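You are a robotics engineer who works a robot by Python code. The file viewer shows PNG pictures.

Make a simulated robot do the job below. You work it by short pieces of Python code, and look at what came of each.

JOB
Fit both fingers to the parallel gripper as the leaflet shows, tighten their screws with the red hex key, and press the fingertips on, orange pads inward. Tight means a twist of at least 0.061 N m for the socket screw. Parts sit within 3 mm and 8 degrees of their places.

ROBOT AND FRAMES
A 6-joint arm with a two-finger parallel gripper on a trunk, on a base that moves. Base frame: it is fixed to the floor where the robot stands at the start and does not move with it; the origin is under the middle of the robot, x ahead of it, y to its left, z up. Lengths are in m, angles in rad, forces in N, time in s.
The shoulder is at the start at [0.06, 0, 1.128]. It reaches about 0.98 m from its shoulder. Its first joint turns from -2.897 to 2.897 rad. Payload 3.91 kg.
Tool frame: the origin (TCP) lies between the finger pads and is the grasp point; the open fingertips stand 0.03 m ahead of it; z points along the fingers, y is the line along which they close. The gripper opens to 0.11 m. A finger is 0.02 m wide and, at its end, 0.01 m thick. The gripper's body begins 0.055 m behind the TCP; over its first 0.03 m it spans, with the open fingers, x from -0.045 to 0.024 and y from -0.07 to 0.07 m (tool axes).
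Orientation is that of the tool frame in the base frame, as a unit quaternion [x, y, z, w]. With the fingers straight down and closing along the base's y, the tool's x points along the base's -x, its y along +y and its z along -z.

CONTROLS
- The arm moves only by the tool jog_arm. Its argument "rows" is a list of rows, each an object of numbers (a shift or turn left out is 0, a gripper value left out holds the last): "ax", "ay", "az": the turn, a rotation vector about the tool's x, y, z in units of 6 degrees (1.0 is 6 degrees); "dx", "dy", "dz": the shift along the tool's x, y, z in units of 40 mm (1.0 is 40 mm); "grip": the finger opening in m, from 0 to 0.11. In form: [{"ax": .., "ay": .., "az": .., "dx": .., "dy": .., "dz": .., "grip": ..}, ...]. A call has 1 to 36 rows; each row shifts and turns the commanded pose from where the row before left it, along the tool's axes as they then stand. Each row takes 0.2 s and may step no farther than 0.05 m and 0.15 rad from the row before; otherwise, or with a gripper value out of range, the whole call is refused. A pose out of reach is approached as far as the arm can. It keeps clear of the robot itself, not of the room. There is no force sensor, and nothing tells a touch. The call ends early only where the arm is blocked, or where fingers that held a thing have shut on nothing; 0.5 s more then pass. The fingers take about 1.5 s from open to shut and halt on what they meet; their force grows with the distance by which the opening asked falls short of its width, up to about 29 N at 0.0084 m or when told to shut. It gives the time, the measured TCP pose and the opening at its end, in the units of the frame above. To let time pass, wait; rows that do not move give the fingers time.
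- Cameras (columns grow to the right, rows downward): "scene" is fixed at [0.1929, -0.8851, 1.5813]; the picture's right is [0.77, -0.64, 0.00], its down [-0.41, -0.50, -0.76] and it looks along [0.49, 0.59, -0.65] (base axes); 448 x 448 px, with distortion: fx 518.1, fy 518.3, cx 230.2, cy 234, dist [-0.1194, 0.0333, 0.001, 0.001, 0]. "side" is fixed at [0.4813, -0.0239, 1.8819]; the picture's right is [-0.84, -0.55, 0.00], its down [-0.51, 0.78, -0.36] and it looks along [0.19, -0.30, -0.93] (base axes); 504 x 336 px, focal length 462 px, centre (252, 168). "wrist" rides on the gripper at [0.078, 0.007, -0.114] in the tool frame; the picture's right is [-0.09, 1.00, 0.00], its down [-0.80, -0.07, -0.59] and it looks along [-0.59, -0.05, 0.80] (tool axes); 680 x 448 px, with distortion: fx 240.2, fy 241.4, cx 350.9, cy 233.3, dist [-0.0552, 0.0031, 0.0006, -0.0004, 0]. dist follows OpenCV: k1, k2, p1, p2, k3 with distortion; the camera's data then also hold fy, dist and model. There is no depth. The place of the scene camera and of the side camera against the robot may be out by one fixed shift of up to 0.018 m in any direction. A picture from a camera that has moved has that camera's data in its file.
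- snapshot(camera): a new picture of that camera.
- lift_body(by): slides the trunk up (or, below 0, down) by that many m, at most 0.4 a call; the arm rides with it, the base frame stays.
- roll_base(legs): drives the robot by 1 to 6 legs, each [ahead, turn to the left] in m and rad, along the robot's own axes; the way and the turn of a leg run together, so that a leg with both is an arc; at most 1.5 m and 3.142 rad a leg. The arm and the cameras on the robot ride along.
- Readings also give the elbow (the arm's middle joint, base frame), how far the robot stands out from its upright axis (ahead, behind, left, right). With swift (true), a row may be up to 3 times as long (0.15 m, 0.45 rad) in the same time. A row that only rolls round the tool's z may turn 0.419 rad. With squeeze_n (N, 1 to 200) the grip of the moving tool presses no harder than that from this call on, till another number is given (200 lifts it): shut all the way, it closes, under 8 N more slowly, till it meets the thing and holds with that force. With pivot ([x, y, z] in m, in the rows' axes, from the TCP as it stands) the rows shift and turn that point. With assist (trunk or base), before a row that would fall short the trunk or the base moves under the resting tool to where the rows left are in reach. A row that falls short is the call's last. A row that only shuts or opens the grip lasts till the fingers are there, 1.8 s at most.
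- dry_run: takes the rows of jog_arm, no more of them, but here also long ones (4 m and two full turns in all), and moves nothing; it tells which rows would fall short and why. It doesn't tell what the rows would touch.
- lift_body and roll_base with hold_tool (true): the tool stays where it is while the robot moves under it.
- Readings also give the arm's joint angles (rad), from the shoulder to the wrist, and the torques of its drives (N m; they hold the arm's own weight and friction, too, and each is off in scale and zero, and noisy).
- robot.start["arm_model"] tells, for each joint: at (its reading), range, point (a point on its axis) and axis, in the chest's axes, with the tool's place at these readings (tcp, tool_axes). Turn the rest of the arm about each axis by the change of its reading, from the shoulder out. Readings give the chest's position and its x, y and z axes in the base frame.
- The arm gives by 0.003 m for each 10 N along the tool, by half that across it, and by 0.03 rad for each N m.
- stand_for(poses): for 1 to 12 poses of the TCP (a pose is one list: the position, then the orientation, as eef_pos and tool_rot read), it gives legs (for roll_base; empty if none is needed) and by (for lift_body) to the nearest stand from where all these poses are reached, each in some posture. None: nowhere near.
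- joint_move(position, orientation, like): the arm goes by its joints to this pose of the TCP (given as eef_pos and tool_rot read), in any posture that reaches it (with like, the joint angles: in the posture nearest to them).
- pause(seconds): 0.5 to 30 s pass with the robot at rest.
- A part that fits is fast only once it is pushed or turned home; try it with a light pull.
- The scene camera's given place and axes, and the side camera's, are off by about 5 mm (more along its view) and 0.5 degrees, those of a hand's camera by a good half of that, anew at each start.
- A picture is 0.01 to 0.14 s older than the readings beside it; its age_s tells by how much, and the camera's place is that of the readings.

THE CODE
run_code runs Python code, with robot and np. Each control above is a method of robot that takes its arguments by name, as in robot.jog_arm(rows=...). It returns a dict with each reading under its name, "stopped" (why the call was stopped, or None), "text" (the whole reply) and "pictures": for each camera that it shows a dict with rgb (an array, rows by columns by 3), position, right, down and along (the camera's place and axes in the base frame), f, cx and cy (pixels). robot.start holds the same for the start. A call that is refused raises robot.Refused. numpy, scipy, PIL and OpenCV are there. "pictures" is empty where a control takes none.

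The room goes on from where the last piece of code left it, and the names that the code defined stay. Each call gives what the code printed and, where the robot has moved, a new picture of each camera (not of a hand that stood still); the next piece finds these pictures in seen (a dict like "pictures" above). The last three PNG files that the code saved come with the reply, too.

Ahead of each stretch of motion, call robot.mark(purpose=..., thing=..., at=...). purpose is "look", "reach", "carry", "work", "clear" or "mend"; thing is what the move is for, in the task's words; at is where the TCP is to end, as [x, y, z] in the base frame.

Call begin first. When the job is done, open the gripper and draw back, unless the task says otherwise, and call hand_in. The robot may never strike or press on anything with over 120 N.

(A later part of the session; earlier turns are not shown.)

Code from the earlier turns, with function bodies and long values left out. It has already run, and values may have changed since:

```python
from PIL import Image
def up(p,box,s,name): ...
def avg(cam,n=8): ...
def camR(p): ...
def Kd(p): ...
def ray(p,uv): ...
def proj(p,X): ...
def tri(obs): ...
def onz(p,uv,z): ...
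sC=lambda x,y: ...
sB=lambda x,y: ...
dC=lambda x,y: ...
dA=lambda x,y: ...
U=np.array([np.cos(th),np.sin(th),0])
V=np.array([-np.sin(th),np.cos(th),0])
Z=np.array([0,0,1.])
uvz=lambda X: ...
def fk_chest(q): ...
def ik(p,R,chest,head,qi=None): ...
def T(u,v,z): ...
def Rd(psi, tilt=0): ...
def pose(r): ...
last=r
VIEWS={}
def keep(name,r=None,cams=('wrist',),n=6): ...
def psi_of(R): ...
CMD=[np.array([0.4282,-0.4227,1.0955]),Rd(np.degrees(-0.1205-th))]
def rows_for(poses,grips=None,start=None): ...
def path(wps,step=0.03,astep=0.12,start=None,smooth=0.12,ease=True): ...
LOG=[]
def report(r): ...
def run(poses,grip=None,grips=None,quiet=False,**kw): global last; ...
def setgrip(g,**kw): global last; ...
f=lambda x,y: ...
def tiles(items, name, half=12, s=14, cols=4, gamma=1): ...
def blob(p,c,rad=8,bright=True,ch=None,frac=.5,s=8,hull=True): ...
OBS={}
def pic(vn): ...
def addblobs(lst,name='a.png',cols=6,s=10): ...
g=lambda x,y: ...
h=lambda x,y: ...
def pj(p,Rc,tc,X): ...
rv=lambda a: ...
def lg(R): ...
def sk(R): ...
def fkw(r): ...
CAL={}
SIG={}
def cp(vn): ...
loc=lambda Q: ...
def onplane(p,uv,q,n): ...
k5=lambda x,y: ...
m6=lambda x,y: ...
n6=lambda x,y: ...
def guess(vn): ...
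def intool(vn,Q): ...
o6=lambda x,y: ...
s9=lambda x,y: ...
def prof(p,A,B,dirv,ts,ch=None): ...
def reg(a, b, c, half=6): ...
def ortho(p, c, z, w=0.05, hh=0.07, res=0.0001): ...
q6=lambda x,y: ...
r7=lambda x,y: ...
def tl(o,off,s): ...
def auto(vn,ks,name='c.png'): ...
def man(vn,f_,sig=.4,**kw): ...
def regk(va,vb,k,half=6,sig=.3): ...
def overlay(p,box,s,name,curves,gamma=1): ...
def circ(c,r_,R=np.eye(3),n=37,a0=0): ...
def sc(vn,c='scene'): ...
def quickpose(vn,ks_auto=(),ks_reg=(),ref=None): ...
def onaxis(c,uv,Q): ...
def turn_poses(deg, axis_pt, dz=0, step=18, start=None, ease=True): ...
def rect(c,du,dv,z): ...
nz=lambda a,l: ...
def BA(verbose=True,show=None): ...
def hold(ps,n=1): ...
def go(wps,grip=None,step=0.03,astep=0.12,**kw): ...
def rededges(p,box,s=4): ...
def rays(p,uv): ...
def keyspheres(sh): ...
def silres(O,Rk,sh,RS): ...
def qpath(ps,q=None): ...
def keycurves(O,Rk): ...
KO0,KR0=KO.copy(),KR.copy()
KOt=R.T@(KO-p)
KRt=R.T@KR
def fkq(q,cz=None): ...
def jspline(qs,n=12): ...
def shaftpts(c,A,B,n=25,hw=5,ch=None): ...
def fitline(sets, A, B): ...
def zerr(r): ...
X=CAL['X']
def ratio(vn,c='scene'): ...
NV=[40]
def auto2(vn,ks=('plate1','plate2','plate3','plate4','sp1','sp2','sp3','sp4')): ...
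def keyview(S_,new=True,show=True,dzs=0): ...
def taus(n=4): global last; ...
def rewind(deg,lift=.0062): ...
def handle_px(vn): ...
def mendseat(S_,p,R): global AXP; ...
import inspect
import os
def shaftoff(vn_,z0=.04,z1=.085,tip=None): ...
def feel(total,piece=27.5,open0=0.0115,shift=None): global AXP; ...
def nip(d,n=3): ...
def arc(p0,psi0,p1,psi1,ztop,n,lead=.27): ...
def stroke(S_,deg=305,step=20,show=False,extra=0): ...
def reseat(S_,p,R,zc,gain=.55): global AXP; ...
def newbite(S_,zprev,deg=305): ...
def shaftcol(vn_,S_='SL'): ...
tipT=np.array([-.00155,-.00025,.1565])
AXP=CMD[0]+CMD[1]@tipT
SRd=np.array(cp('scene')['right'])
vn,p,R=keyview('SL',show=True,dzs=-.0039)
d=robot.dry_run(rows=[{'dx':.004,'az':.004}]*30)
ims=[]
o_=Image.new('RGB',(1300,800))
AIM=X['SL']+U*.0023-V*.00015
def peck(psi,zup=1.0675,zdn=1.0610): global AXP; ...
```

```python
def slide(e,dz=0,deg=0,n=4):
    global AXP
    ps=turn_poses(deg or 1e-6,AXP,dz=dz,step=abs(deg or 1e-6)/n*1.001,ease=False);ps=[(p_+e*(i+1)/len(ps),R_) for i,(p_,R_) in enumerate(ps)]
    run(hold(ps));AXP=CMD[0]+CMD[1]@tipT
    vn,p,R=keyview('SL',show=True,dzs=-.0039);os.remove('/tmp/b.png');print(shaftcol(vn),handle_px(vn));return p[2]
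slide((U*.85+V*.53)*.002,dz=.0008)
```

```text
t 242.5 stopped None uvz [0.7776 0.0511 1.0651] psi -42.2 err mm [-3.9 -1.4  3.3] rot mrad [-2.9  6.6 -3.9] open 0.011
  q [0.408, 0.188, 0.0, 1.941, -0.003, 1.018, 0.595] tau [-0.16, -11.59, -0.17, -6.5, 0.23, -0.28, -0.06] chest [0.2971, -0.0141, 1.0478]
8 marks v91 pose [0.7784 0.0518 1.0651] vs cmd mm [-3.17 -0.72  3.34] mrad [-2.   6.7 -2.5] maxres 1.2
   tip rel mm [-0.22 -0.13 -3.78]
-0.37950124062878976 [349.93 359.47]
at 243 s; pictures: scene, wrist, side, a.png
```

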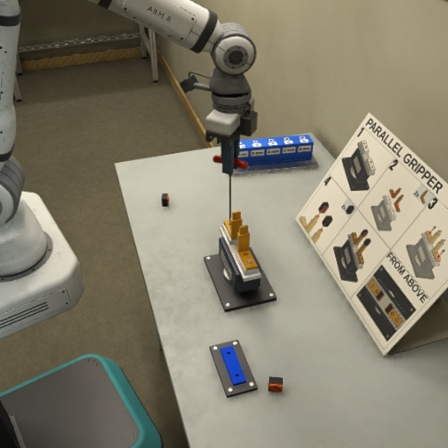

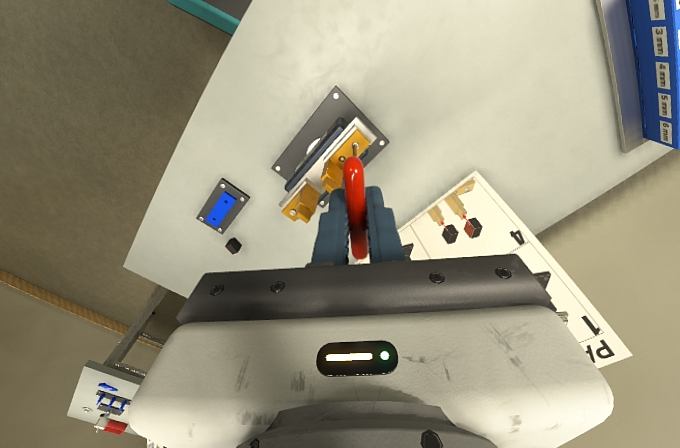

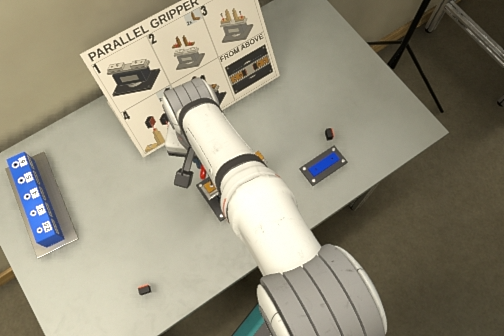

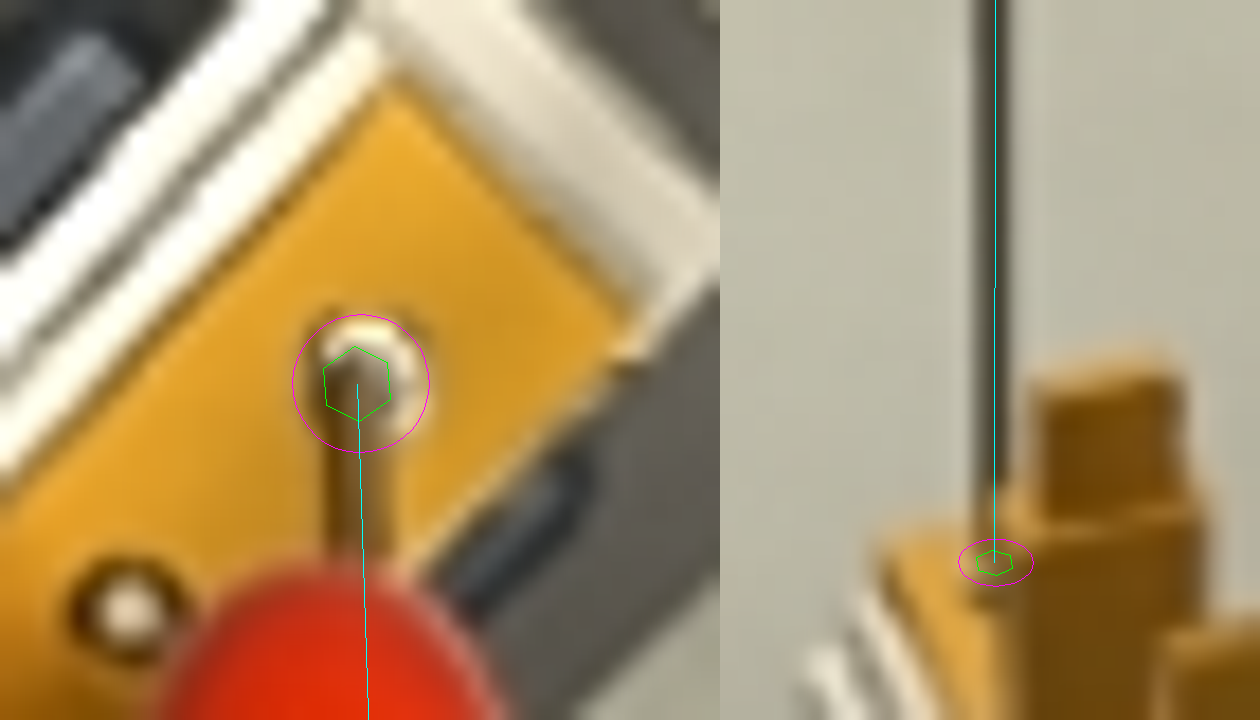

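```python
slide(U*0,dz=0,deg=14,n=4)
```

```text
t 243.9 stopped None uvz [0.7795 0.0525 1.0633] psi -55.6 err mm [-2.4 -0.1  1.5] rot mrad [-0.2  6.3  6.6] open 0.011
  q [0.407, 0.192, 0.0, 1.941, -0.002, 1.014, 0.834] tau [-0.48, -14.0, -0.04, -8.34, -0.08, -0.36, -0.04] chest [0.2975, -0.0142, 1.0478]
5 marks v92 pose [0.7796 0.0526 1.0631] vs cmd mm [-2.29 -0.05  1.32] mrad [-0.   6.9  4.2] maxres 1.6
   tip rel mm [ 0.64  0.86 -5.8 ]
-0.23630907458314795 [349.76 359.07]
at 244 s; pictures: scene, wrist, side, a.png
```

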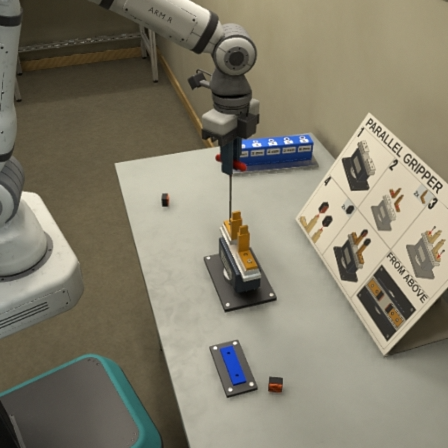

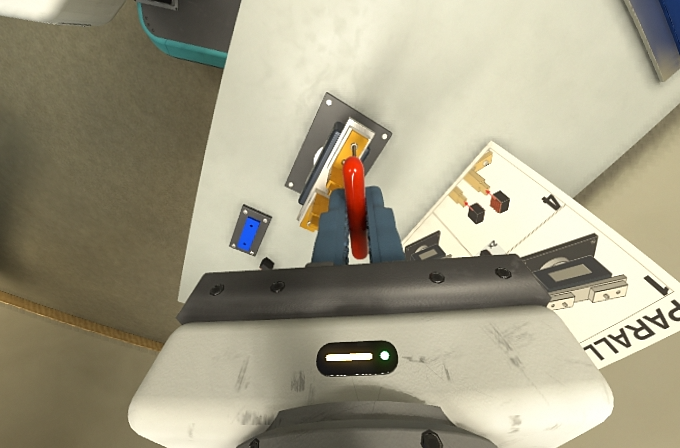

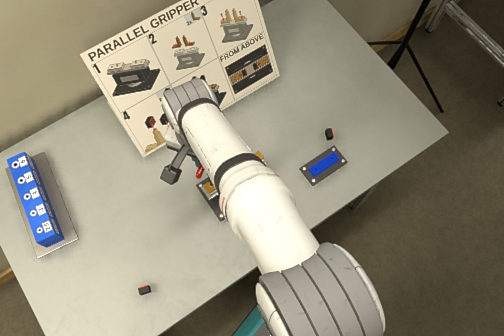

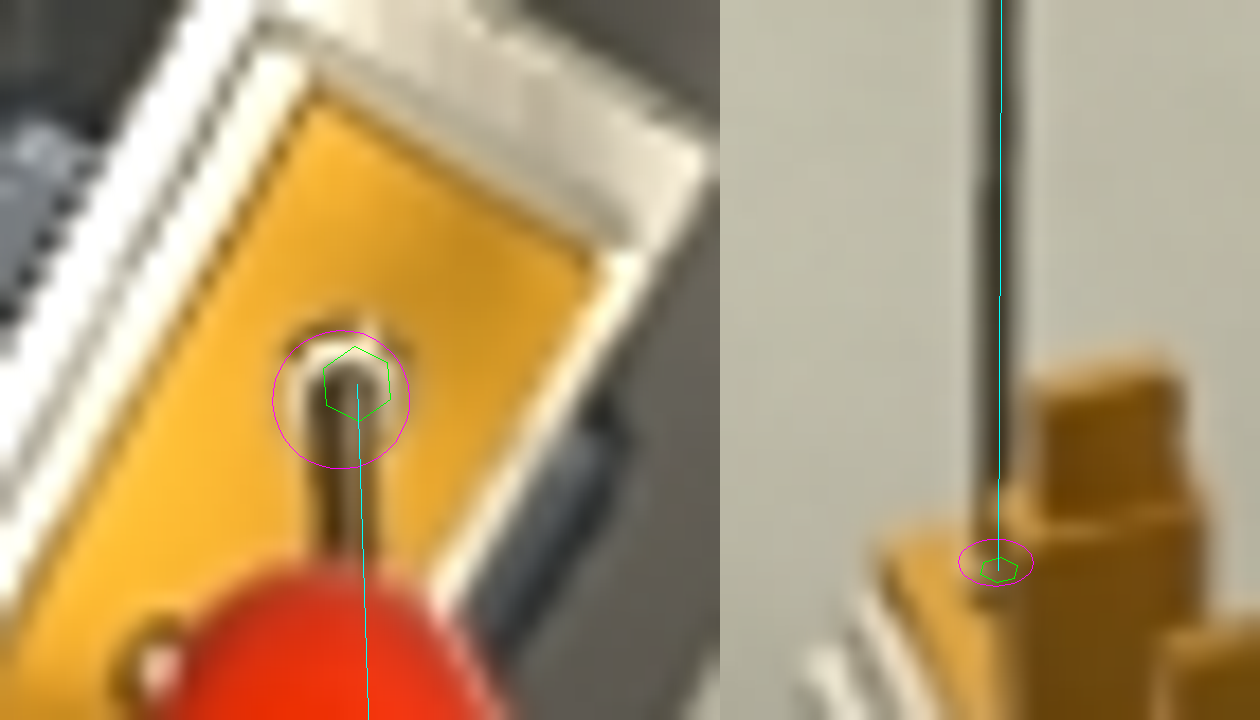

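```python
robot.mark(purpose='work',thing='left screw, with the red hex key',at=[float(x) for x in T(0.779,0.052,1.0622)])
tipT=np.array([-.0015,-.0008,.1565]);AXP=CMD[0]+CMD[1]@tipT
e=-(U*.85+V*.53)*.0009-Z*.0022;ps=turn_poses(6,AXP,step=2.1,ease=False);ps=[(p_+e*min(1,(i+1)/2),R_) for i,(p_,R_) in enumerate(ps)]
run(ps);AXP=CMD[0]+CMD[1]@tipT;print(fkw(last)[0][2])
for i in range(9):
    r=run(turn_poses(10,AXP,step=5.1,ease=False),quiet=True);t7=[r['joint torques'][6]]
    if t7[0]>0.02: t7+=list(taus(2)[:,6])
    print(last['time'],t7,'load %.3f'%(np.mean(t7)+.05),last['opening'],last['joint angles'][6],last['joint torques'][1],'z %.4f'%fkw(last)[0][2])
    if np.mean(t7)+.05>.11: break
vn,p,R=keyview('SL',show=True,dzs=-.0039);os.remove('/tmp/b.png')
```

```text
t 244.8 stopped None uvz [0.7789 0.0516 1.0623] psi -61.8 err mm [-2.4 -0.6  2.7] rot mrad [ 3.8 -1.4  3.5] open 0.011
  q [0.41, 0.19, 0.0, 1.948, 0.003, 1.005, 0.932] tau [0.39, -12.42, 0.07, -7.12, 0.07, -0.24, -0.15] chest [0.2974, -0.0141, 1.0478]
1.0619567384889017
245.5 [-0.01] load 0.040 0.011 1.108 -12.23 z 1.0626
247.4 [0.06, np.float64(0.08), np.float64(0.06)] load 0.117 0.011 1.286 -12.28 z 1.0617
4 marks v93 pose [0.7795 0.0523 1.0622] vs cmd mm [-2.42  0.17  2.58] mrad [1.7 0.2 0.9] maxres 2.0
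   tip rel mm [ 0.3   0.6  -6.75]
at 247 s; pictures: scene, wrist, side, a.png
```

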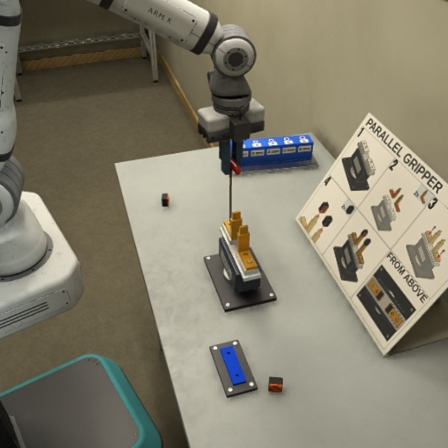

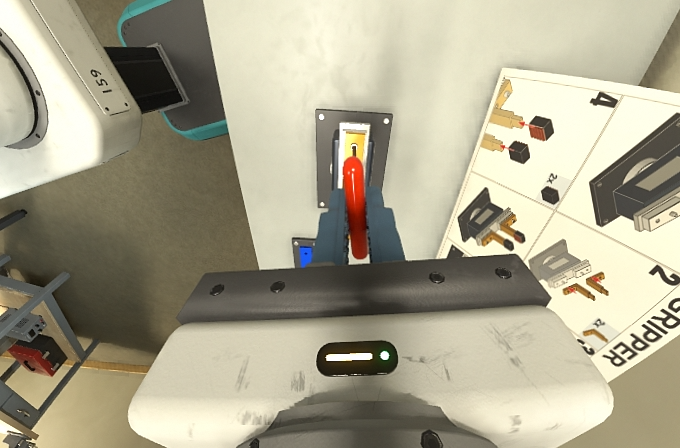

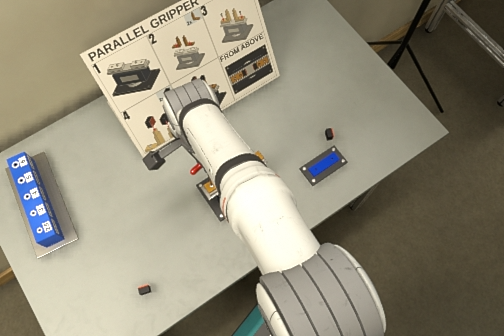

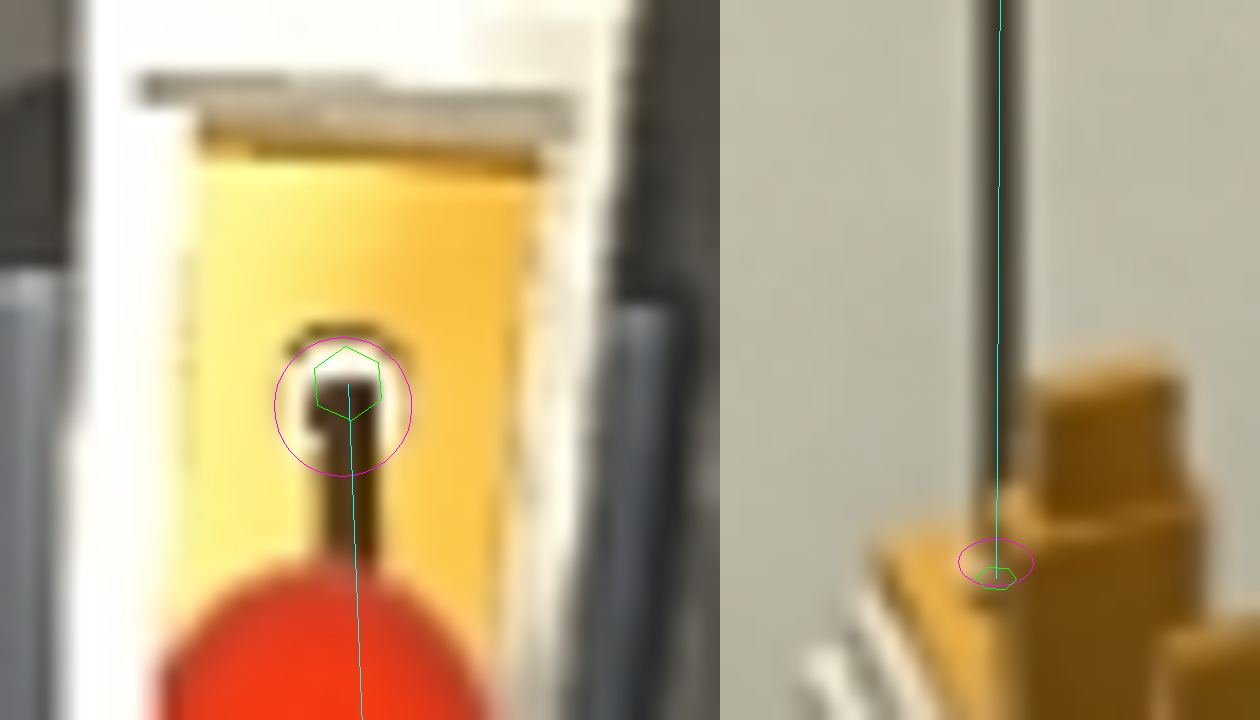

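```python
robot.mark(purpose='work',thing='left screw, with the red hex key',at=[float(x) for x in T(0.7795,0.052,1.0622)])
nip(6)
for n_ in('RACKTOP','RACKSIDE','PICK'):
    p_,R_=globals()[n_];print(n_,uvz(p_),'psi %.1f'%psi_of(R_),'x',uvz(R_[:,0]),'y',uvz(R_[:,1]),'z',uvz(R_[:,2]))
for n_ in('REGRIP','CARRY'):
    print(n_)
    for p_,R_ in globals()[n_]: print('  ',uvz(p_),'z',uvz(R_[:,2]),'y',uvz(R_[:,1]))
print('KO0',uvz(KO0),[uvz(KR0[:,i]) for i in range(3)]);print('KOt',KOt,KRt)
for p_,R_,r in LOG:
    if 66<r['time']<100: print(r['time'],uvz(p_),'meas',uvz(np.array(r['eef_pos'])),'z',uvz(R_[:,2]),r['opening'],r['joint angles'],r['joint torques'][1])
print([(k,VIEWS[k]['r']['time']) for k in VIEWS if 'r' in VIEWS[k] and 60<VIEWS[k]['r']['time']<100])
```

```text
t 249.5 tau7 [0.06 0.01 0.02 0.07] load 0.085 open 0.011 j7 1.386 yaw 4.4 tau2 -12.3
RACKTOP [1.0086 0.4055 0.972 ] psi 113.0 x [ 0.3907 -0.9205  0.    ] y [-0.9205 -0.3907  0.    ] z [ 0.  0. -1.]
RACKSIDE [0.9916 0.3983 0.9547] psi 23.0 x [-0.7735 -0.3283 -0.5422] y [-0.3907  0.9205  0.    ] z [ 0.4991  0.2118 -0.8403]
PICK [ 0.8096 -0.4341  0.8273] psi 201.4 x [0.534  0.2094 0.8192] y [ 0.3652 -0.9309  0.    ] z [ 0.7626  0.2991 -0.5736]
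REGRIP
   [0.987  0.3964 0.9587] z [ 0.4991  0.2118 -0.8403] y [-0.3907  0.9205  0.    ]
   [0.9777 0.3925 0.9688] z [ 0.4991  0.2118 -0.8403] y [-0.3907  0.9205  0.    ]
   [0.9678 0.3882 0.9856] z [ 0.4991  0.2118 -0.8403] y [-0.3907  0.9205  0.    ]
   [0.9609 0.3853 1.0046] z [ 0.4991  0.2118 -0.8403] y [-0.3907  0.9205  0.    ]
   [0.9624 0.3859 1.0054] z [ 0.4826  0.2196 -0.8478] y [-0.4338  0.9009 -0.0136]
   [0.9653 0.3872 1.0071] z [ 0.4487  0.2324 -0.863 ] y [-0.5172  0.855  -0.0386]
   [0.9691 0.3887 1.0092] z [ 0.4045  0.243  -0.8817] y [-0.6151  0.7857 -0.0656]
   [0.9728 0.3903 1.0112] z [ 0.359   0.2474 -0.8999] y [-0.7046  0.7042 -0.0875]
   [0.9766 0.3918 1.0133] z [ 0.3131  0.2457 -0.9174] y [-0.7841  0.6119 -0.1038]
   [0.9803 0.3934 1.0153] z [ 0.2675  0.2377 -0.9338] y [-0.8525  0.5101 -0.1143]
   [0.9841 0.3949 1.0165] z [ 0.2228  0.2237 -0.9488] y [-0.9084  0.4007 -0.1189]
   [0.9879 0.3965 1.0169] z [ 0.1799  0.2039 -0.9623] y [-0.9512  0.2854 -0.1174]
   [0.9917 0.398  1.0164] z [ 0.1395  0.1786 -0.974 ] y [-0.98    0.1661 -0.1099]
   [0.9956 0.3996 1.0154] z [ 0.1021  0.1482 -0.9837] y [-0.9943  0.0447 -0.0965]
   [0.9995 0.4011 1.0145] z [ 0.0684  0.1131 -0.9912] y [-0.994  -0.0768 -0.0774]
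   [1.0034 0.4027 1.0136] z [ 0.039   0.0741 -0.9965] y [-0.9791 -0.1964 -0.053 ]
   [1.0071 0.4042 1.0117] z [ 0.0152  0.0333 -0.9993] y [-0.9511 -0.3079 -0.0247]
   [1.0096 0.4052 1.0099] z [ 0.0016  0.004  -1.    ] y [-0.9245 -0.3812 -0.003 ]
   [1.01   0.4053 1.004 ] z [ 0.  0. -1.] y [-0.9205 -0.3907  0.    ]
CARRY
   [ 0.8096 -0.4341  0.8303] z [ 0.7626  0.2991 -0.5736] y [ 0.3652 -0.9309  0.    ]
   [ 0.8096 -0.4341  0.8373] z [ 0.7626  0.2991 -0.5736] y [ 0.3652 -0.9309  0.    ]
   [ 0.8096 -0.4341  0.8543] z [ 0.7626  0.2991 -0.5736] y [ 0.3652 -0.9309 -0.    ]
   [ 0.8101 -0.4291  0.8811] z [ 0.7485  0.2979 -0.5925] y [ 0.3907 -0.92    0.031 ]
   [ 0.8111 -0.419   0.909 ] z [ 0.7198  0.2923 -0.6297] y [ 0.4424 -0.8921  0.0915]
   [ 0.8119 -0.4043  0.9305] z [ 0.6793  0.2787 -0.6788] y [ 0.515  -0.84    0.1705]
   [ 0.8124 -0.3885  0.9508] z [ 0.6388  0.2588 -0.7245] y [ 0.5878 -0.7718  0.2426]
   [ 0.8127 -0.3716  0.9697] z [ 0.6001  0.2344 -0.7649] y [ 0.6576 -0.6889  0.3048]
   [ 0.8132 -0.3537  0.9874] z [ 0.5637  0.2058 -0.7999] y [ 0.7221 -0.593   0.3563]
   [ 0.8143 -0.3347  1.0036] z [ 0.5307  0.1742 -0.8294] y [ 0.7791 -0.4855  0.3965]
   [ 0.8161 -0.3147  1.0183] z [ 0.5018  0.1405 -0.8535] y [ 0.8267 -0.3683  0.4254]
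   [ 0.8188 -0.2935  1.0316] z [ 0.4778  0.1057 -0.8721] y [ 0.8627 -0.2434  0.4432]
   [ 0.8223 -0.2713  1.0435] z [ 0.4592  0.0704 -0.8855] y [ 0.8857 -0.1133  0.4503]
   [ 0.8267 -0.2479  1.054 ] z [ 0.4469  0.0362 -0.8939] y [0.8939 0.0199 0.4477]
   [ 0.8316 -0.2235  1.0636] z [ 0.4404  0.0034 -0.8978] y [0.8869 0.1533 0.4357]
   [ 0.8374 -0.1977  1.0719] z [ 0.4408 -0.0259 -0.8972] y [0.8636 0.2847 0.4161]
   [ 0.8437 -0.1709  1.0794] z [ 0.4471 -0.0514 -0.893 ] y [0.8243 0.4114 0.389 ]
   [ 0.8506 -0.1428  1.086 ] z [ 0.4589 -0.0714 -0.8856] y [0.7691 0.5309 0.3558]
   [ 0.8584 -0.1132  1.092 ] z [ 0.4755 -0.0847 -0.8756] y [0.6988 0.641  0.3175]
   [ 0.8671 -0.082   1.0973] z [ 0.4955 -0.0905 -0.8639] y [0.6145 0.7394 0.275 ]
   [ 0.8774 -0.0482  1.1018] z [ 0.5176 -0.0868 -0.8512] y [0.5174 0.8241 0.2306]
   [ 0.8896 -0.0115  1.1055] z [ 0.5392 -0.0736 -0.8389] y [0.4096 0.8933 0.1849]
   [0.9036 0.0277 1.1079] z [ 0.5578 -0.0507 -0.8285] y [0.297  0.9443 0.1421]
   [0.9183 0.0674 1.1086] z [ 0.5699 -0.0219 -0.8214] y [0.1903 0.976  0.106 ]
   [0.9333 0.1071 1.1079] z [ 0.5754  0.0101 -0.8178] y [0.0928 0.9927 0.0776]
   [0.9473 0.147  1.1054] z [ 0.5749  0.0431 -0.8171] y [0.0047 0.9984 0.056 ]
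   [0.9598 0.1872 1.1014] z [ 0.5694  0.0755 -0.8186] y [-0.0756  0.9964  0.0394]
   [0.9709 0.2278 1.0961] z [ 0.5598  0.1069 -0.8217] y [-0.1487  0.9885  0.0273]
   [0.9793 0.2687 1.0897] z [ 0.5473  0.1366 -0.8257] y [-0.2171  0.976   0.0176]
   [0.9849 0.3099 1.082 ] z [ 0.5323  0.1643 -0.8305] y [-0.2806  0.9598  0.0101]
   [0.9886 0.3504 1.0723] z [ 0.5159  0.1893 -0.8355] y [-0.3378  0.9412  0.0046]
   [0.9912 0.3833 1.0545] z [ 0.5032  0.2065 -0.8391] y [-0.3782  0.9257  0.0011]
   [0.992  0.3989 1.0339] z [ 0.4991  0.2118 -0.8403] y [-0.3907  0.9205  0.    ]
   [0.992  0.3989 1.0212] z [ 0.4991  0.2118 -0.8403] y [-0.3907  0.9205  0.    ]
KO0 [ 0.8033 -0.4366  0.8075] [array([-0.3669,  0.9302,  0.0017]), array([0.0347, 0.0118, 0.9993]), array([ 0.9296,  0.3667, -0.0367])]
KOt [-0.0191 -0.001   0.0064] [[ 0.0026  0.8403  0.5422]
 [-1.      0.0033 -0.0004]
 [-0.0022 -0.5421  0.8403]]
67.8 [0.7785 0.0502 0.9378] meas [0.7784 0.0492 0.935 ] z [ 0.  0. -1.] 0.007 [0.415, 0.379, 0.0, 2.086, 0.009, 0.675, 2.29] -17.76
68.5 [0.7785 0.0502 0.9378] meas [0.7781 0.0501 0.937 ] z [ 0.  0. -1.] 0.0219 [0.415, 0.377, 0.0, 2.082, 0.002, 0.682, 2.295] -15.63
73.0 [ 0.8093 -0.434   0.8469] meas [ 0.8081 -0.4337  0.8452] z [ 0.7626  0.2991 -0.5736] 0.025 [1.363, 1.154, 0.0, 1.124, 1.133, 1.121, 0.993] -27.1
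74.5 [ 0.8096 -0.4341  0.8273] meas [ 0.8078 -0.4355  0.8269] z [ 0.7626  0.2991 -0.5736] 0.0179 [1.363, 1.19, 0.0, 1.107, 1.141, 1.114, 0.976] -27.49
75.3 [ 0.8096 -0.4341  0.8273] meas [ 0.8079 -0.4355  0.8265] z [ 0.7626  0.2991 -0.5736] 0.0056 [1.363, 1.19, 0.0, 1.107, 1.141, 1.114, 0.976] -28.04
82.9 [0.992  0.3989 1.0212] meas [0.9922 0.3974 1.0207] z [ 0.4991  0.2118 -0.8403] 0.0056 [-0.141, 0.623, 0.0, 1.489, -0.005, 0.456, 0.017] -23.51
85.1 [0.9916 0.3983 0.9667] meas [0.9913 0.3963 0.9668] z [ 0.4991  0.2118 -0.8403] 0.0056 [-0.141, 0.689, 0.0, 1.532, -0.007, 0.344, 0.019] -23.87
85.7 [0.9916 0.3983 0.9617] meas [0.9912 0.3973 0.9608] z [ 0.4991  0.2118 -0.8403] 0.0056 [-0.141, 0.696, 0.0, 1.534, -0.009, 0.337, 0.021] -23.81
86.3 [0.9916 0.3983 0.9567] meas [0.9917 0.3975 0.9553] z [ 0.4991  0.2118 -0.8403] 0.0056 [-0.141, 0.703, 0.0, 1.539, -0.009, 0.325, 0.019] -23.85
86.7 [0.9916 0.3983 0.9517] meas [0.9913 0.3971 0.9537] z [ 0.4991  0.2118 -0.8403] 0.0056 [-0.141, 0.705, 0.0, 1.541, -0.009, 0.318, 0.021] -19.73
87.1 [0.9916 0.3983 0.9547] meas [0.9913 0.3971 0.9537] z [ 0.4991  0.2118 -0.8403] 0.0056 [-0.141, 0.705, 0.0, 1.541, -0.009, 0.318, 0.021] -21.99
87.9 [0.9916 0.3983 0.9547] meas [0.9911 0.3968 0.9539] z [ 0.4991  0.2118 -0.8403] 0.0257 [-0.143, 0.707, 0.0, 1.539, -0.028, 0.325, 0.037] -23.57
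92.1 [1.01   0.4053 1.004 ] meas [1.0108 0.405  1.0036] z [ 0.  0. -1.] 0.0315 [-0.14, 1.016, 0.0, 0.707, 0.0, 1.415, -1.567] -28.3
93.5 [1.0086 0.4055 0.972 ] meas [1.0097 0.4046 0.9704] z [ 0.  0. -1.] 0.0234 [-0.141, 1.023, 0.0, 0.778, 0.0, 1.337, -1.566] -27.43
94.3 [1.0086 0.4055 0.972 ] meas [1.0085 0.4042 0.9712] z [ 0.  0. -1.] 0.0112 [-0.141, 1.019, 0.0, 0.787, 0.0, 1.332, -1.566] -27.38
99.5 [ 0.7772 -0.0696  1.0738] meas [ 0.7754 -0.0698  1.0727] z [ 0.  0. -1.] 0.0111 [0.668, 0.248, 0.0, 1.836, 0.002, 1.058, -2.618] -14.7
[('v28', 63.1), ('v29', 64.9), ('v30', 67.8), ('v31', 68.5), ('v32', 73.0), ('v33', 75.3), ('v34', 82.9), ('v35', 86.7), ('v36', 87.9), ('v37', 92.1), ('v38', 93.5), ('v39', 94.3), ('v40', 99.5)]
at 249 s; pictures: scene, wrist, side
```

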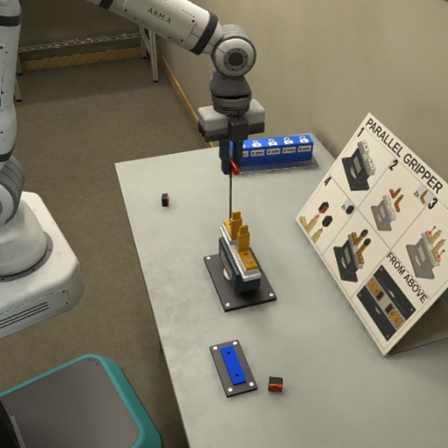

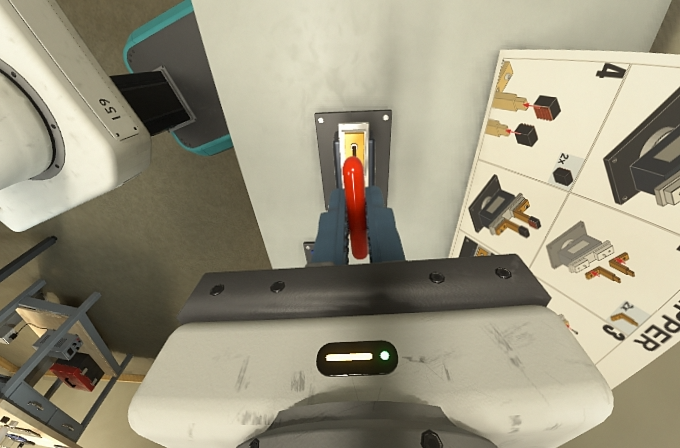

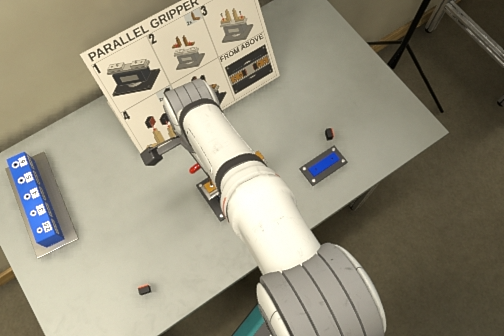

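```python
robot.mark(purpose='work',thing='left screw, with the red hex key',at=[float(x) for x in T(0.7795,0.052,1.0622)])
for i in range(5):
    if nip(5,2)>.16: break
```

```text
t 251.0 tau7 [ 0.02  0.05 -0.03] load 0.058 open 0.011 j7 1.471 yaw 7.9 tau2 -12.5
t 252.5 tau7 [0.08 0.12 0.04] load 0.125 open 0.011 j7 1.557 yaw 6.2 tau2 -12.3
t 254.0 tau7 [0.24 0.12 0.13] load 0.208 open 0.011 j7 1.642 yaw 8.4 tau2 -12.3
at 254 s; pictures: scene, wrist, side
```

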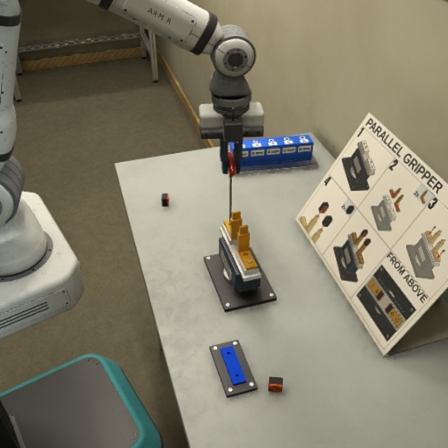

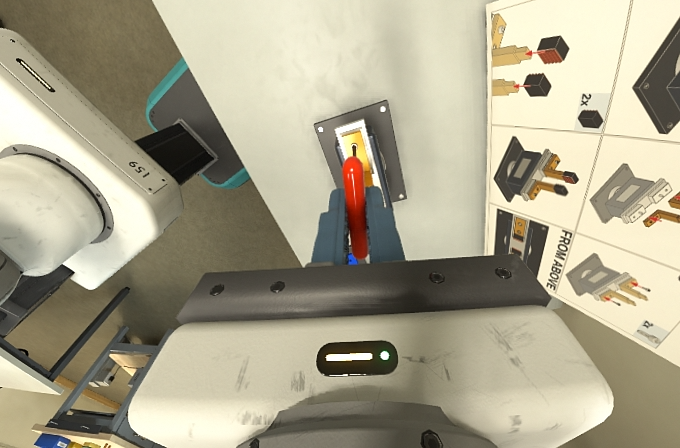

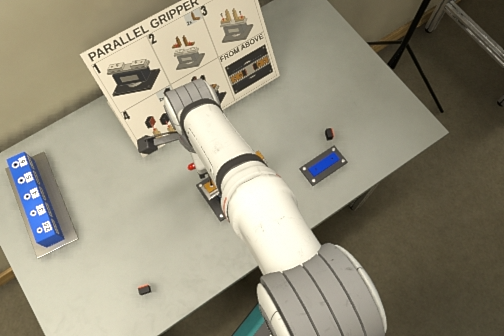

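```python
for vn_ in('v34','v35','v36','v37','v38','v39'):
    print(vn_,[k for v_,k in OBS if v_==vn_],uvz(CAL['tool'][vn_][0]) if vn_ in CAL['tool'] else None,list(VIEWS[vn_].keys()))
print({k:uvz(v).tolist() for k,v in X.items()})
o_=Image.new('RGB',(1360,896))
for i,vn_ in enumerate(('v34','v36','v37','v33')): o_.paste(Image.fromarray(np.uint8(np.clip(pic(vn_)['rgb'],0,255))),(680*(i%2),448*(i//2)))
o_.save('a.png')
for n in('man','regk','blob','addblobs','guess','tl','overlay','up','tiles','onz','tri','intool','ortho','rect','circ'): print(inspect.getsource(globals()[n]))
```

```text
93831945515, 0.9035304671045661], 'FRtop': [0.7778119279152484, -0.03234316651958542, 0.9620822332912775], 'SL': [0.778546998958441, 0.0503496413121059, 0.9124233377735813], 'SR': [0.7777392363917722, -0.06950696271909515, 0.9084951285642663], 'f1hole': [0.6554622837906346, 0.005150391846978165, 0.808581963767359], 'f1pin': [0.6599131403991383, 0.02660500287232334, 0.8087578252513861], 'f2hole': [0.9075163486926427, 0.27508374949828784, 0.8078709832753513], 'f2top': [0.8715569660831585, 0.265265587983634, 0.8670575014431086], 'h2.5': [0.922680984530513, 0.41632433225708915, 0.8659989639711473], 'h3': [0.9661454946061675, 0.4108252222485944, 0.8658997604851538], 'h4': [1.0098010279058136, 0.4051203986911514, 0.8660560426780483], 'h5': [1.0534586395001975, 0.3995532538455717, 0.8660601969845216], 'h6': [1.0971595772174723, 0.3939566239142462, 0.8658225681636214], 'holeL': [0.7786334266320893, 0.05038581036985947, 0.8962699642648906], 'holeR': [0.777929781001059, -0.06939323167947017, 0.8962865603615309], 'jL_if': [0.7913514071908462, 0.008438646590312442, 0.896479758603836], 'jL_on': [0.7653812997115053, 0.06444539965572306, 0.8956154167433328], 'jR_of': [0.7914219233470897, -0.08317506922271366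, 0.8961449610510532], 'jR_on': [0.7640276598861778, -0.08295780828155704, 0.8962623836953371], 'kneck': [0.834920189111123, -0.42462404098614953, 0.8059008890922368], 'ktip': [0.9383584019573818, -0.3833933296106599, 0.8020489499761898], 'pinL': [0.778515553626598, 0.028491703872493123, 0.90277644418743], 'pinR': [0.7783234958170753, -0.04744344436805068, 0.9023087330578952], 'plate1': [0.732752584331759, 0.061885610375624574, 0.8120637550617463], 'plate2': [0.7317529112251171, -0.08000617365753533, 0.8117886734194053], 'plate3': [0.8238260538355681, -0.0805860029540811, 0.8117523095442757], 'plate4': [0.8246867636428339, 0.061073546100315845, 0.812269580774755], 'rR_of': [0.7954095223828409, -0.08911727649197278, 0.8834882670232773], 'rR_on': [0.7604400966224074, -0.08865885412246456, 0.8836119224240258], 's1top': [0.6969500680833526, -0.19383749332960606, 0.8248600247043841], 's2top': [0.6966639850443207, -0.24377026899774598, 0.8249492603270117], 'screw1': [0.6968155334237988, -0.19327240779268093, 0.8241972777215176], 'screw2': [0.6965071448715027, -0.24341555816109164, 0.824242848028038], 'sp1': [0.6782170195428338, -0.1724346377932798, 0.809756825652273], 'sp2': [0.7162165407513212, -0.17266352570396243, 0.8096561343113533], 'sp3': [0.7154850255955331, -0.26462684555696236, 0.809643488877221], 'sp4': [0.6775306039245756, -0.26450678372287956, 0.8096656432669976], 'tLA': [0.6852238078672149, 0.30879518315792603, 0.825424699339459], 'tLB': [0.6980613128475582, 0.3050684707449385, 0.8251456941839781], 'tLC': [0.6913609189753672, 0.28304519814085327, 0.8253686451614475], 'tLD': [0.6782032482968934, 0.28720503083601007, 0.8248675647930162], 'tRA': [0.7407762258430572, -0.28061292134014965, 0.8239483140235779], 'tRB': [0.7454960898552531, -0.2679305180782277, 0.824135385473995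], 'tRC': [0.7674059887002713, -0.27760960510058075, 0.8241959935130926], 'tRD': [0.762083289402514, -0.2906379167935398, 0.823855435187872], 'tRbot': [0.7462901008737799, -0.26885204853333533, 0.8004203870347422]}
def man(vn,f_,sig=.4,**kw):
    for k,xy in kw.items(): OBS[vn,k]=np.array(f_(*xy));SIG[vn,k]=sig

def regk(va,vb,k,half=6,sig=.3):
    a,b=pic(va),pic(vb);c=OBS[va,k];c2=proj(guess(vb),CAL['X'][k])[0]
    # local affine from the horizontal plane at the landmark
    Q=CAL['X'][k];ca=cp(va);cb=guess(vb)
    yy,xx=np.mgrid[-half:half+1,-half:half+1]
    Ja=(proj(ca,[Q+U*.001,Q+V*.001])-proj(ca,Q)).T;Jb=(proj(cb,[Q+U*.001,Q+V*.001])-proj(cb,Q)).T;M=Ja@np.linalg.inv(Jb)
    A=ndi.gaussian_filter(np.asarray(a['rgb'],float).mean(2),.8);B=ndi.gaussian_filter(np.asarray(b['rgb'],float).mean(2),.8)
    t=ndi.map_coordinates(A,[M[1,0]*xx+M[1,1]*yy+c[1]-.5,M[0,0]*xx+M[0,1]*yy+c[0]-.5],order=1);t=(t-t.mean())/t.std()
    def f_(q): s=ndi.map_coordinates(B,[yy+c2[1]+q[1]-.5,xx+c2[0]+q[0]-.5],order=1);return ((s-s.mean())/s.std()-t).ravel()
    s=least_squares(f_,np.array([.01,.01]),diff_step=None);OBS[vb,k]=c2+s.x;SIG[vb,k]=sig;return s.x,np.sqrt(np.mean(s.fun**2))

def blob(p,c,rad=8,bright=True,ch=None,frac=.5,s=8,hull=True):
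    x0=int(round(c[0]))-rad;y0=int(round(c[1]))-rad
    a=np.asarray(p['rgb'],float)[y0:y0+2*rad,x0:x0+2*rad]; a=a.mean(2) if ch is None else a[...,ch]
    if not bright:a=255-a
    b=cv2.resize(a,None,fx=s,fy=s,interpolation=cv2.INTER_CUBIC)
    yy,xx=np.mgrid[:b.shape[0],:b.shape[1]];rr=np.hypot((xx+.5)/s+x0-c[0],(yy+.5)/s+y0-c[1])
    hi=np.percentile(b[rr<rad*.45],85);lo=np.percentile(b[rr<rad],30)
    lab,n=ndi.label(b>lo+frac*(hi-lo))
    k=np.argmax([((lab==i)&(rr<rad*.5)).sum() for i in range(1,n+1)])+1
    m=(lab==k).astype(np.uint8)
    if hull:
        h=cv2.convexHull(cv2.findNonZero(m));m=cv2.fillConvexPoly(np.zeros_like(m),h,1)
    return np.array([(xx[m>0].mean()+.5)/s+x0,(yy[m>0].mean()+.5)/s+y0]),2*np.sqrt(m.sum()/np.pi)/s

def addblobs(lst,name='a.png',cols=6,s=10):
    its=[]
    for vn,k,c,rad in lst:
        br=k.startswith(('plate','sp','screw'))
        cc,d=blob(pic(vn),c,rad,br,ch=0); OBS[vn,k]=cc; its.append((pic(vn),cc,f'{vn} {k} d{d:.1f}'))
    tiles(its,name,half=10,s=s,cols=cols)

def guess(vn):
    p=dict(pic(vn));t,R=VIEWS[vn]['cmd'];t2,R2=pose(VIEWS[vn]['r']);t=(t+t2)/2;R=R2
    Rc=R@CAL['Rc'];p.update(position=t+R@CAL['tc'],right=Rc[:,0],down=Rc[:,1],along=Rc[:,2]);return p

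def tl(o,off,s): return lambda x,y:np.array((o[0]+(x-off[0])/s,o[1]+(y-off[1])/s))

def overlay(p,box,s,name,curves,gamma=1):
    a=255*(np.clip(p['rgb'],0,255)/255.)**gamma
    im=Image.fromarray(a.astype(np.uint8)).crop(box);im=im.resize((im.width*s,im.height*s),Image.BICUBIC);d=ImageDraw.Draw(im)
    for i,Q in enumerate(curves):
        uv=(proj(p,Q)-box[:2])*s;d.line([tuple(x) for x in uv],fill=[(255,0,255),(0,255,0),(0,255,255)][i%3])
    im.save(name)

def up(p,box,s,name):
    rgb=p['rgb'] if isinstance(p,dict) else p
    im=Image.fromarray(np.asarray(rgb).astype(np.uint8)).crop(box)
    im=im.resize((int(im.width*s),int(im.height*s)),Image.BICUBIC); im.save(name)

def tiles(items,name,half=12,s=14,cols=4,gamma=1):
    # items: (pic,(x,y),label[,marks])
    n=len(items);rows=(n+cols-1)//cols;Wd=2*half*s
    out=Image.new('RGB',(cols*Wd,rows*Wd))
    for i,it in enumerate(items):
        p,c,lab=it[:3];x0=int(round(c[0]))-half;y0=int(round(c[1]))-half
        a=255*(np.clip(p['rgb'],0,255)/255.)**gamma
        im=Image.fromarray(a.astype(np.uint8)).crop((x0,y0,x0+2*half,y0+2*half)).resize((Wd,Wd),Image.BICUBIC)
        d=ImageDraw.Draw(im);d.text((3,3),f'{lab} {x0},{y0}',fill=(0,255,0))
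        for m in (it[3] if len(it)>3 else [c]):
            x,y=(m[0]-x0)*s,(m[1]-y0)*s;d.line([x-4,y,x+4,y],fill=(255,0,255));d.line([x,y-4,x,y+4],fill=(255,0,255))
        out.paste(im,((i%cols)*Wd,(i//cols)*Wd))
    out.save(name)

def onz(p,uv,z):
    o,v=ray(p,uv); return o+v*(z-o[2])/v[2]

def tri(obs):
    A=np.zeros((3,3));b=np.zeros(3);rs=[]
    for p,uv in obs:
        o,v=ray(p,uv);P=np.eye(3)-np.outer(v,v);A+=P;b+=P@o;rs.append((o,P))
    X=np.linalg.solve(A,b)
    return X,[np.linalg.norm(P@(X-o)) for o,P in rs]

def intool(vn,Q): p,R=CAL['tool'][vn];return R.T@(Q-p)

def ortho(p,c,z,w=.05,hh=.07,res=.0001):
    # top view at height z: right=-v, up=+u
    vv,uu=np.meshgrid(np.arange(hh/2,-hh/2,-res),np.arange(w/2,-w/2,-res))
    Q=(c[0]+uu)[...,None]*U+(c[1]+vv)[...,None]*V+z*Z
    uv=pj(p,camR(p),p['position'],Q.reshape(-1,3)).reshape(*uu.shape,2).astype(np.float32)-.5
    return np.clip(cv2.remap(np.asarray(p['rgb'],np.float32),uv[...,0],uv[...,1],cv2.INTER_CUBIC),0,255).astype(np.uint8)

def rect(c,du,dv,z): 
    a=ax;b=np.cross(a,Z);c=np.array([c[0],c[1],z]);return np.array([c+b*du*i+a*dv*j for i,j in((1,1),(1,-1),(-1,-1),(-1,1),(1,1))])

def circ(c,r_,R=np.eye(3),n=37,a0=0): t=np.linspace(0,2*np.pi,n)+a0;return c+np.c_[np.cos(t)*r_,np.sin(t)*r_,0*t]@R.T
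at 254 s; pictures: a.png
```

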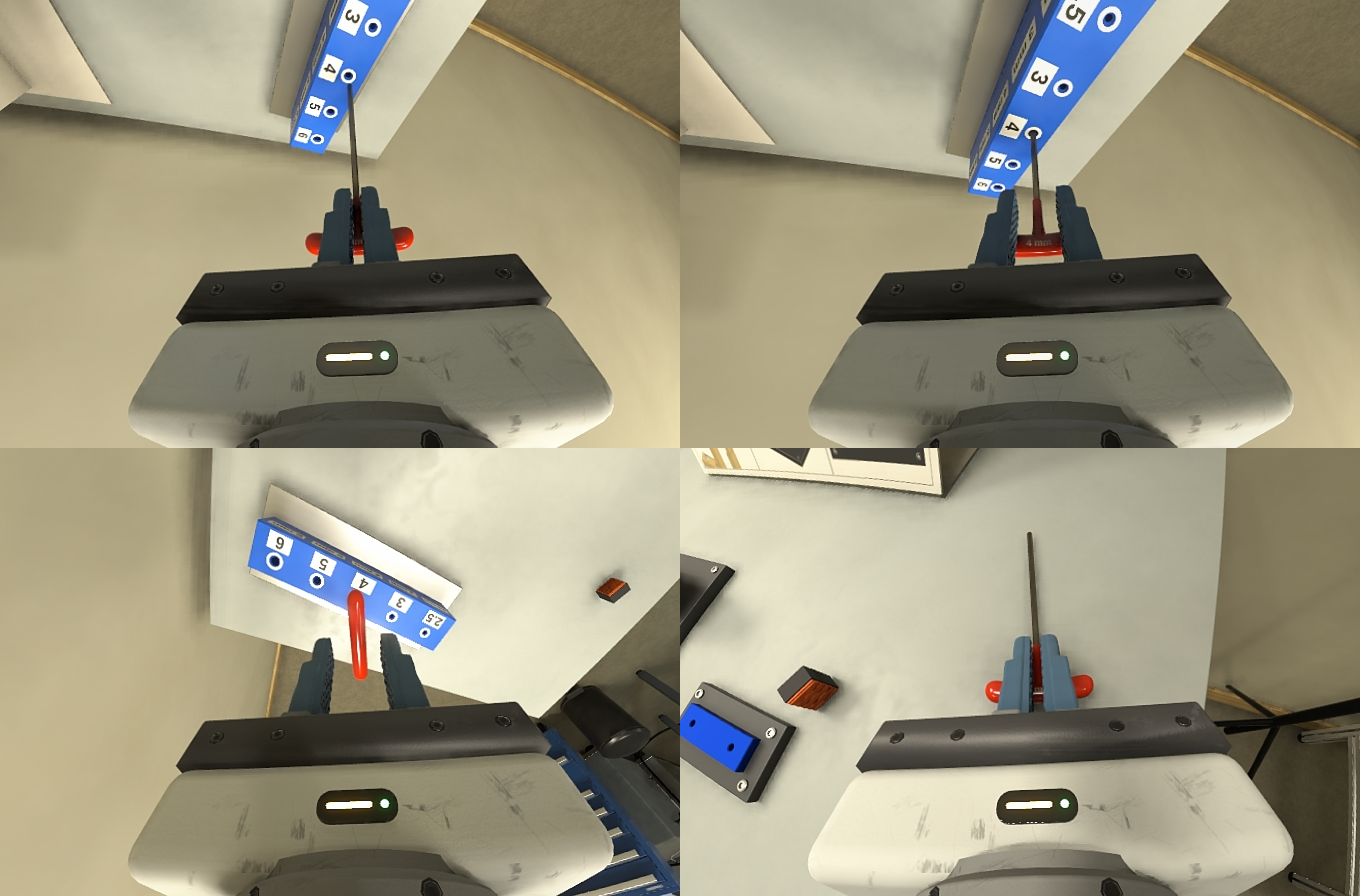

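```python
dl=-U*.0013+V*.0005+Z*.002;CMD[0]=CMD[0]+dl;AXP=AXP+dl;CMD[1]=rv([0,0,.003])@CMD[1]
R1=Rd(-67);P1=X['h4']-R1@tipT+Z*.0065+U*.0003+V*.0005
robot.mark(purpose='carry',thing='red hex key',at=[float(x) for x in P1])
ps=turn_poses(-3,AXP,dz=.002,step=30,ease=False);ps+=turn_poses(-.5,AXP,dz=.006,step=30,start=ps[-1],ease=False)
p0,R0=ps[-1]
ps2=path([(p0+Z*.022+V*.002,R0),(T(.86,.2,1.095),Rd(-86)),(P1+Z*.04-U*.012-V*.018,R1),(P1+Z*.02,R1),(P1,R1)],step=.032,start=ps[-1],smooth=.06)
for p_,R_ in ps2: print(uvz(p_+R_@tipT),'%.0f'%psi_of(R_))
print(np.round(qpath(ps+ps2)[[0,8,14,-1]],2))
run(hold(ps+ps2,1))
def newview(cams=('wrist','scene','side'),n=4,contact=False):
    NV[0]+=1;vn='v%d'%NV[0];v=keep(vn,cams=cams,n=n);v['contact']=True;return vn
vn=newview()
def rackview(vn):
    g_=guess(vn)
    for k in('h2.5','h3','h5','h6'):
        c=proj(g_,X[k])[0];c,d=blob(pic(vn),c,9,True,ch=0);c,d=blob(pic(vn),c,9,True,ch=0);OBS[vn,k]=c;SIG[vn,k]=.3
    p,R=quickpose(vn);t=p+R@tipT;print('tip rel',np.round(uvz(t-X['h4'])*1e3,2))
    cur=[circ(X['h4'],.0035),circ(t,.0023,R,7),np.array([t,p+R@np.array([0,-.0002,.0104])])]+[circ(X[k],.006) for k in('h2.5','h3','h5','h6')]
    overlay(cp(vn),(274,105,434,185),8,'a.png',cur)
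    ims=[]
    for c in('scene','side'):
        c_=np.round(proj(cp(c),X['h4'])[0]).astype(int);overlay(sc(vn,c),(c_[0]-25,c_[1]-35,c_[0]+25,c_[1]+15),12,'b.png',cur);ims.append(Image.open('b.png').copy())
    o_=Image.new('RGB',(1200,600));o_.paste(ims[0],(0,0));o_.paste(ims[1],(600,0));o_.save('b.png');return p,R
p,R=rackview(vn)
```

```text
[0.7802 0.0524 0.9252] -99
[0.7883 0.0681 0.9333] -98
[0.8022 0.0937 0.9361] -96
[0.8171 0.121  0.9367] -93
[0.832  0.1484 0.9373] -91
[0.8469 0.1757 0.9379] -88
[0.863  0.2022 0.9372] -86
[0.8807 0.2276 0.9345] -83
[0.899  0.2525 0.9311] -81
[0.9173 0.2775 0.9277] -78
[0.9356 0.3024 0.9242] -76
[0.9539 0.3274 0.9208] -73
[0.9723 0.3524 0.9174] -71
[0.9901 0.3768 0.9124] -68
[1.0039 0.3965 0.8982] -67
[1.0101 0.4056 0.8819] -67
[1.0101 0.4056 0.8726] -67
[[ 0.41  0.19  0.    1.94 -0.    1.01  1.6   0.  ]
 [ 0.1   0.36  0.    1.61 -0.    1.17  1.66  0.  ]
 [-0.09  0.78  0.    0.97 -0.    1.39  1.59  0.  ]
 [-0.14  1.02  0.    0.63 -0.    1.49  1.58  0.  ]]
t 258.4 stopped None uvz [1.0085 0.4077 1.0278] psi -67.2 err mm [-1.7  0.4 -1.3] rot mrad [-3.4 -2.9 -4.1] open 0.011
  q [-0.143, 1.014, 0.0, 0.646, -0.003, 1.48, 1.585] tau [0.01, -28.66, 0.0, -8.55, 0.06, -0.08, -0.02] chest [0.2977, -0.0142, 1.0478]
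v94 pose [1.01   0.4071 1.0271] vs cmd mm [-0.27 -0.24 -1.95] mrad [-1.8 -2.7 -5.6] maxres 1.4
tip rel [ 0.44 -0.02  4.55]
at 258 s; pictures: scene, wrist, side, a.png, b.png
```

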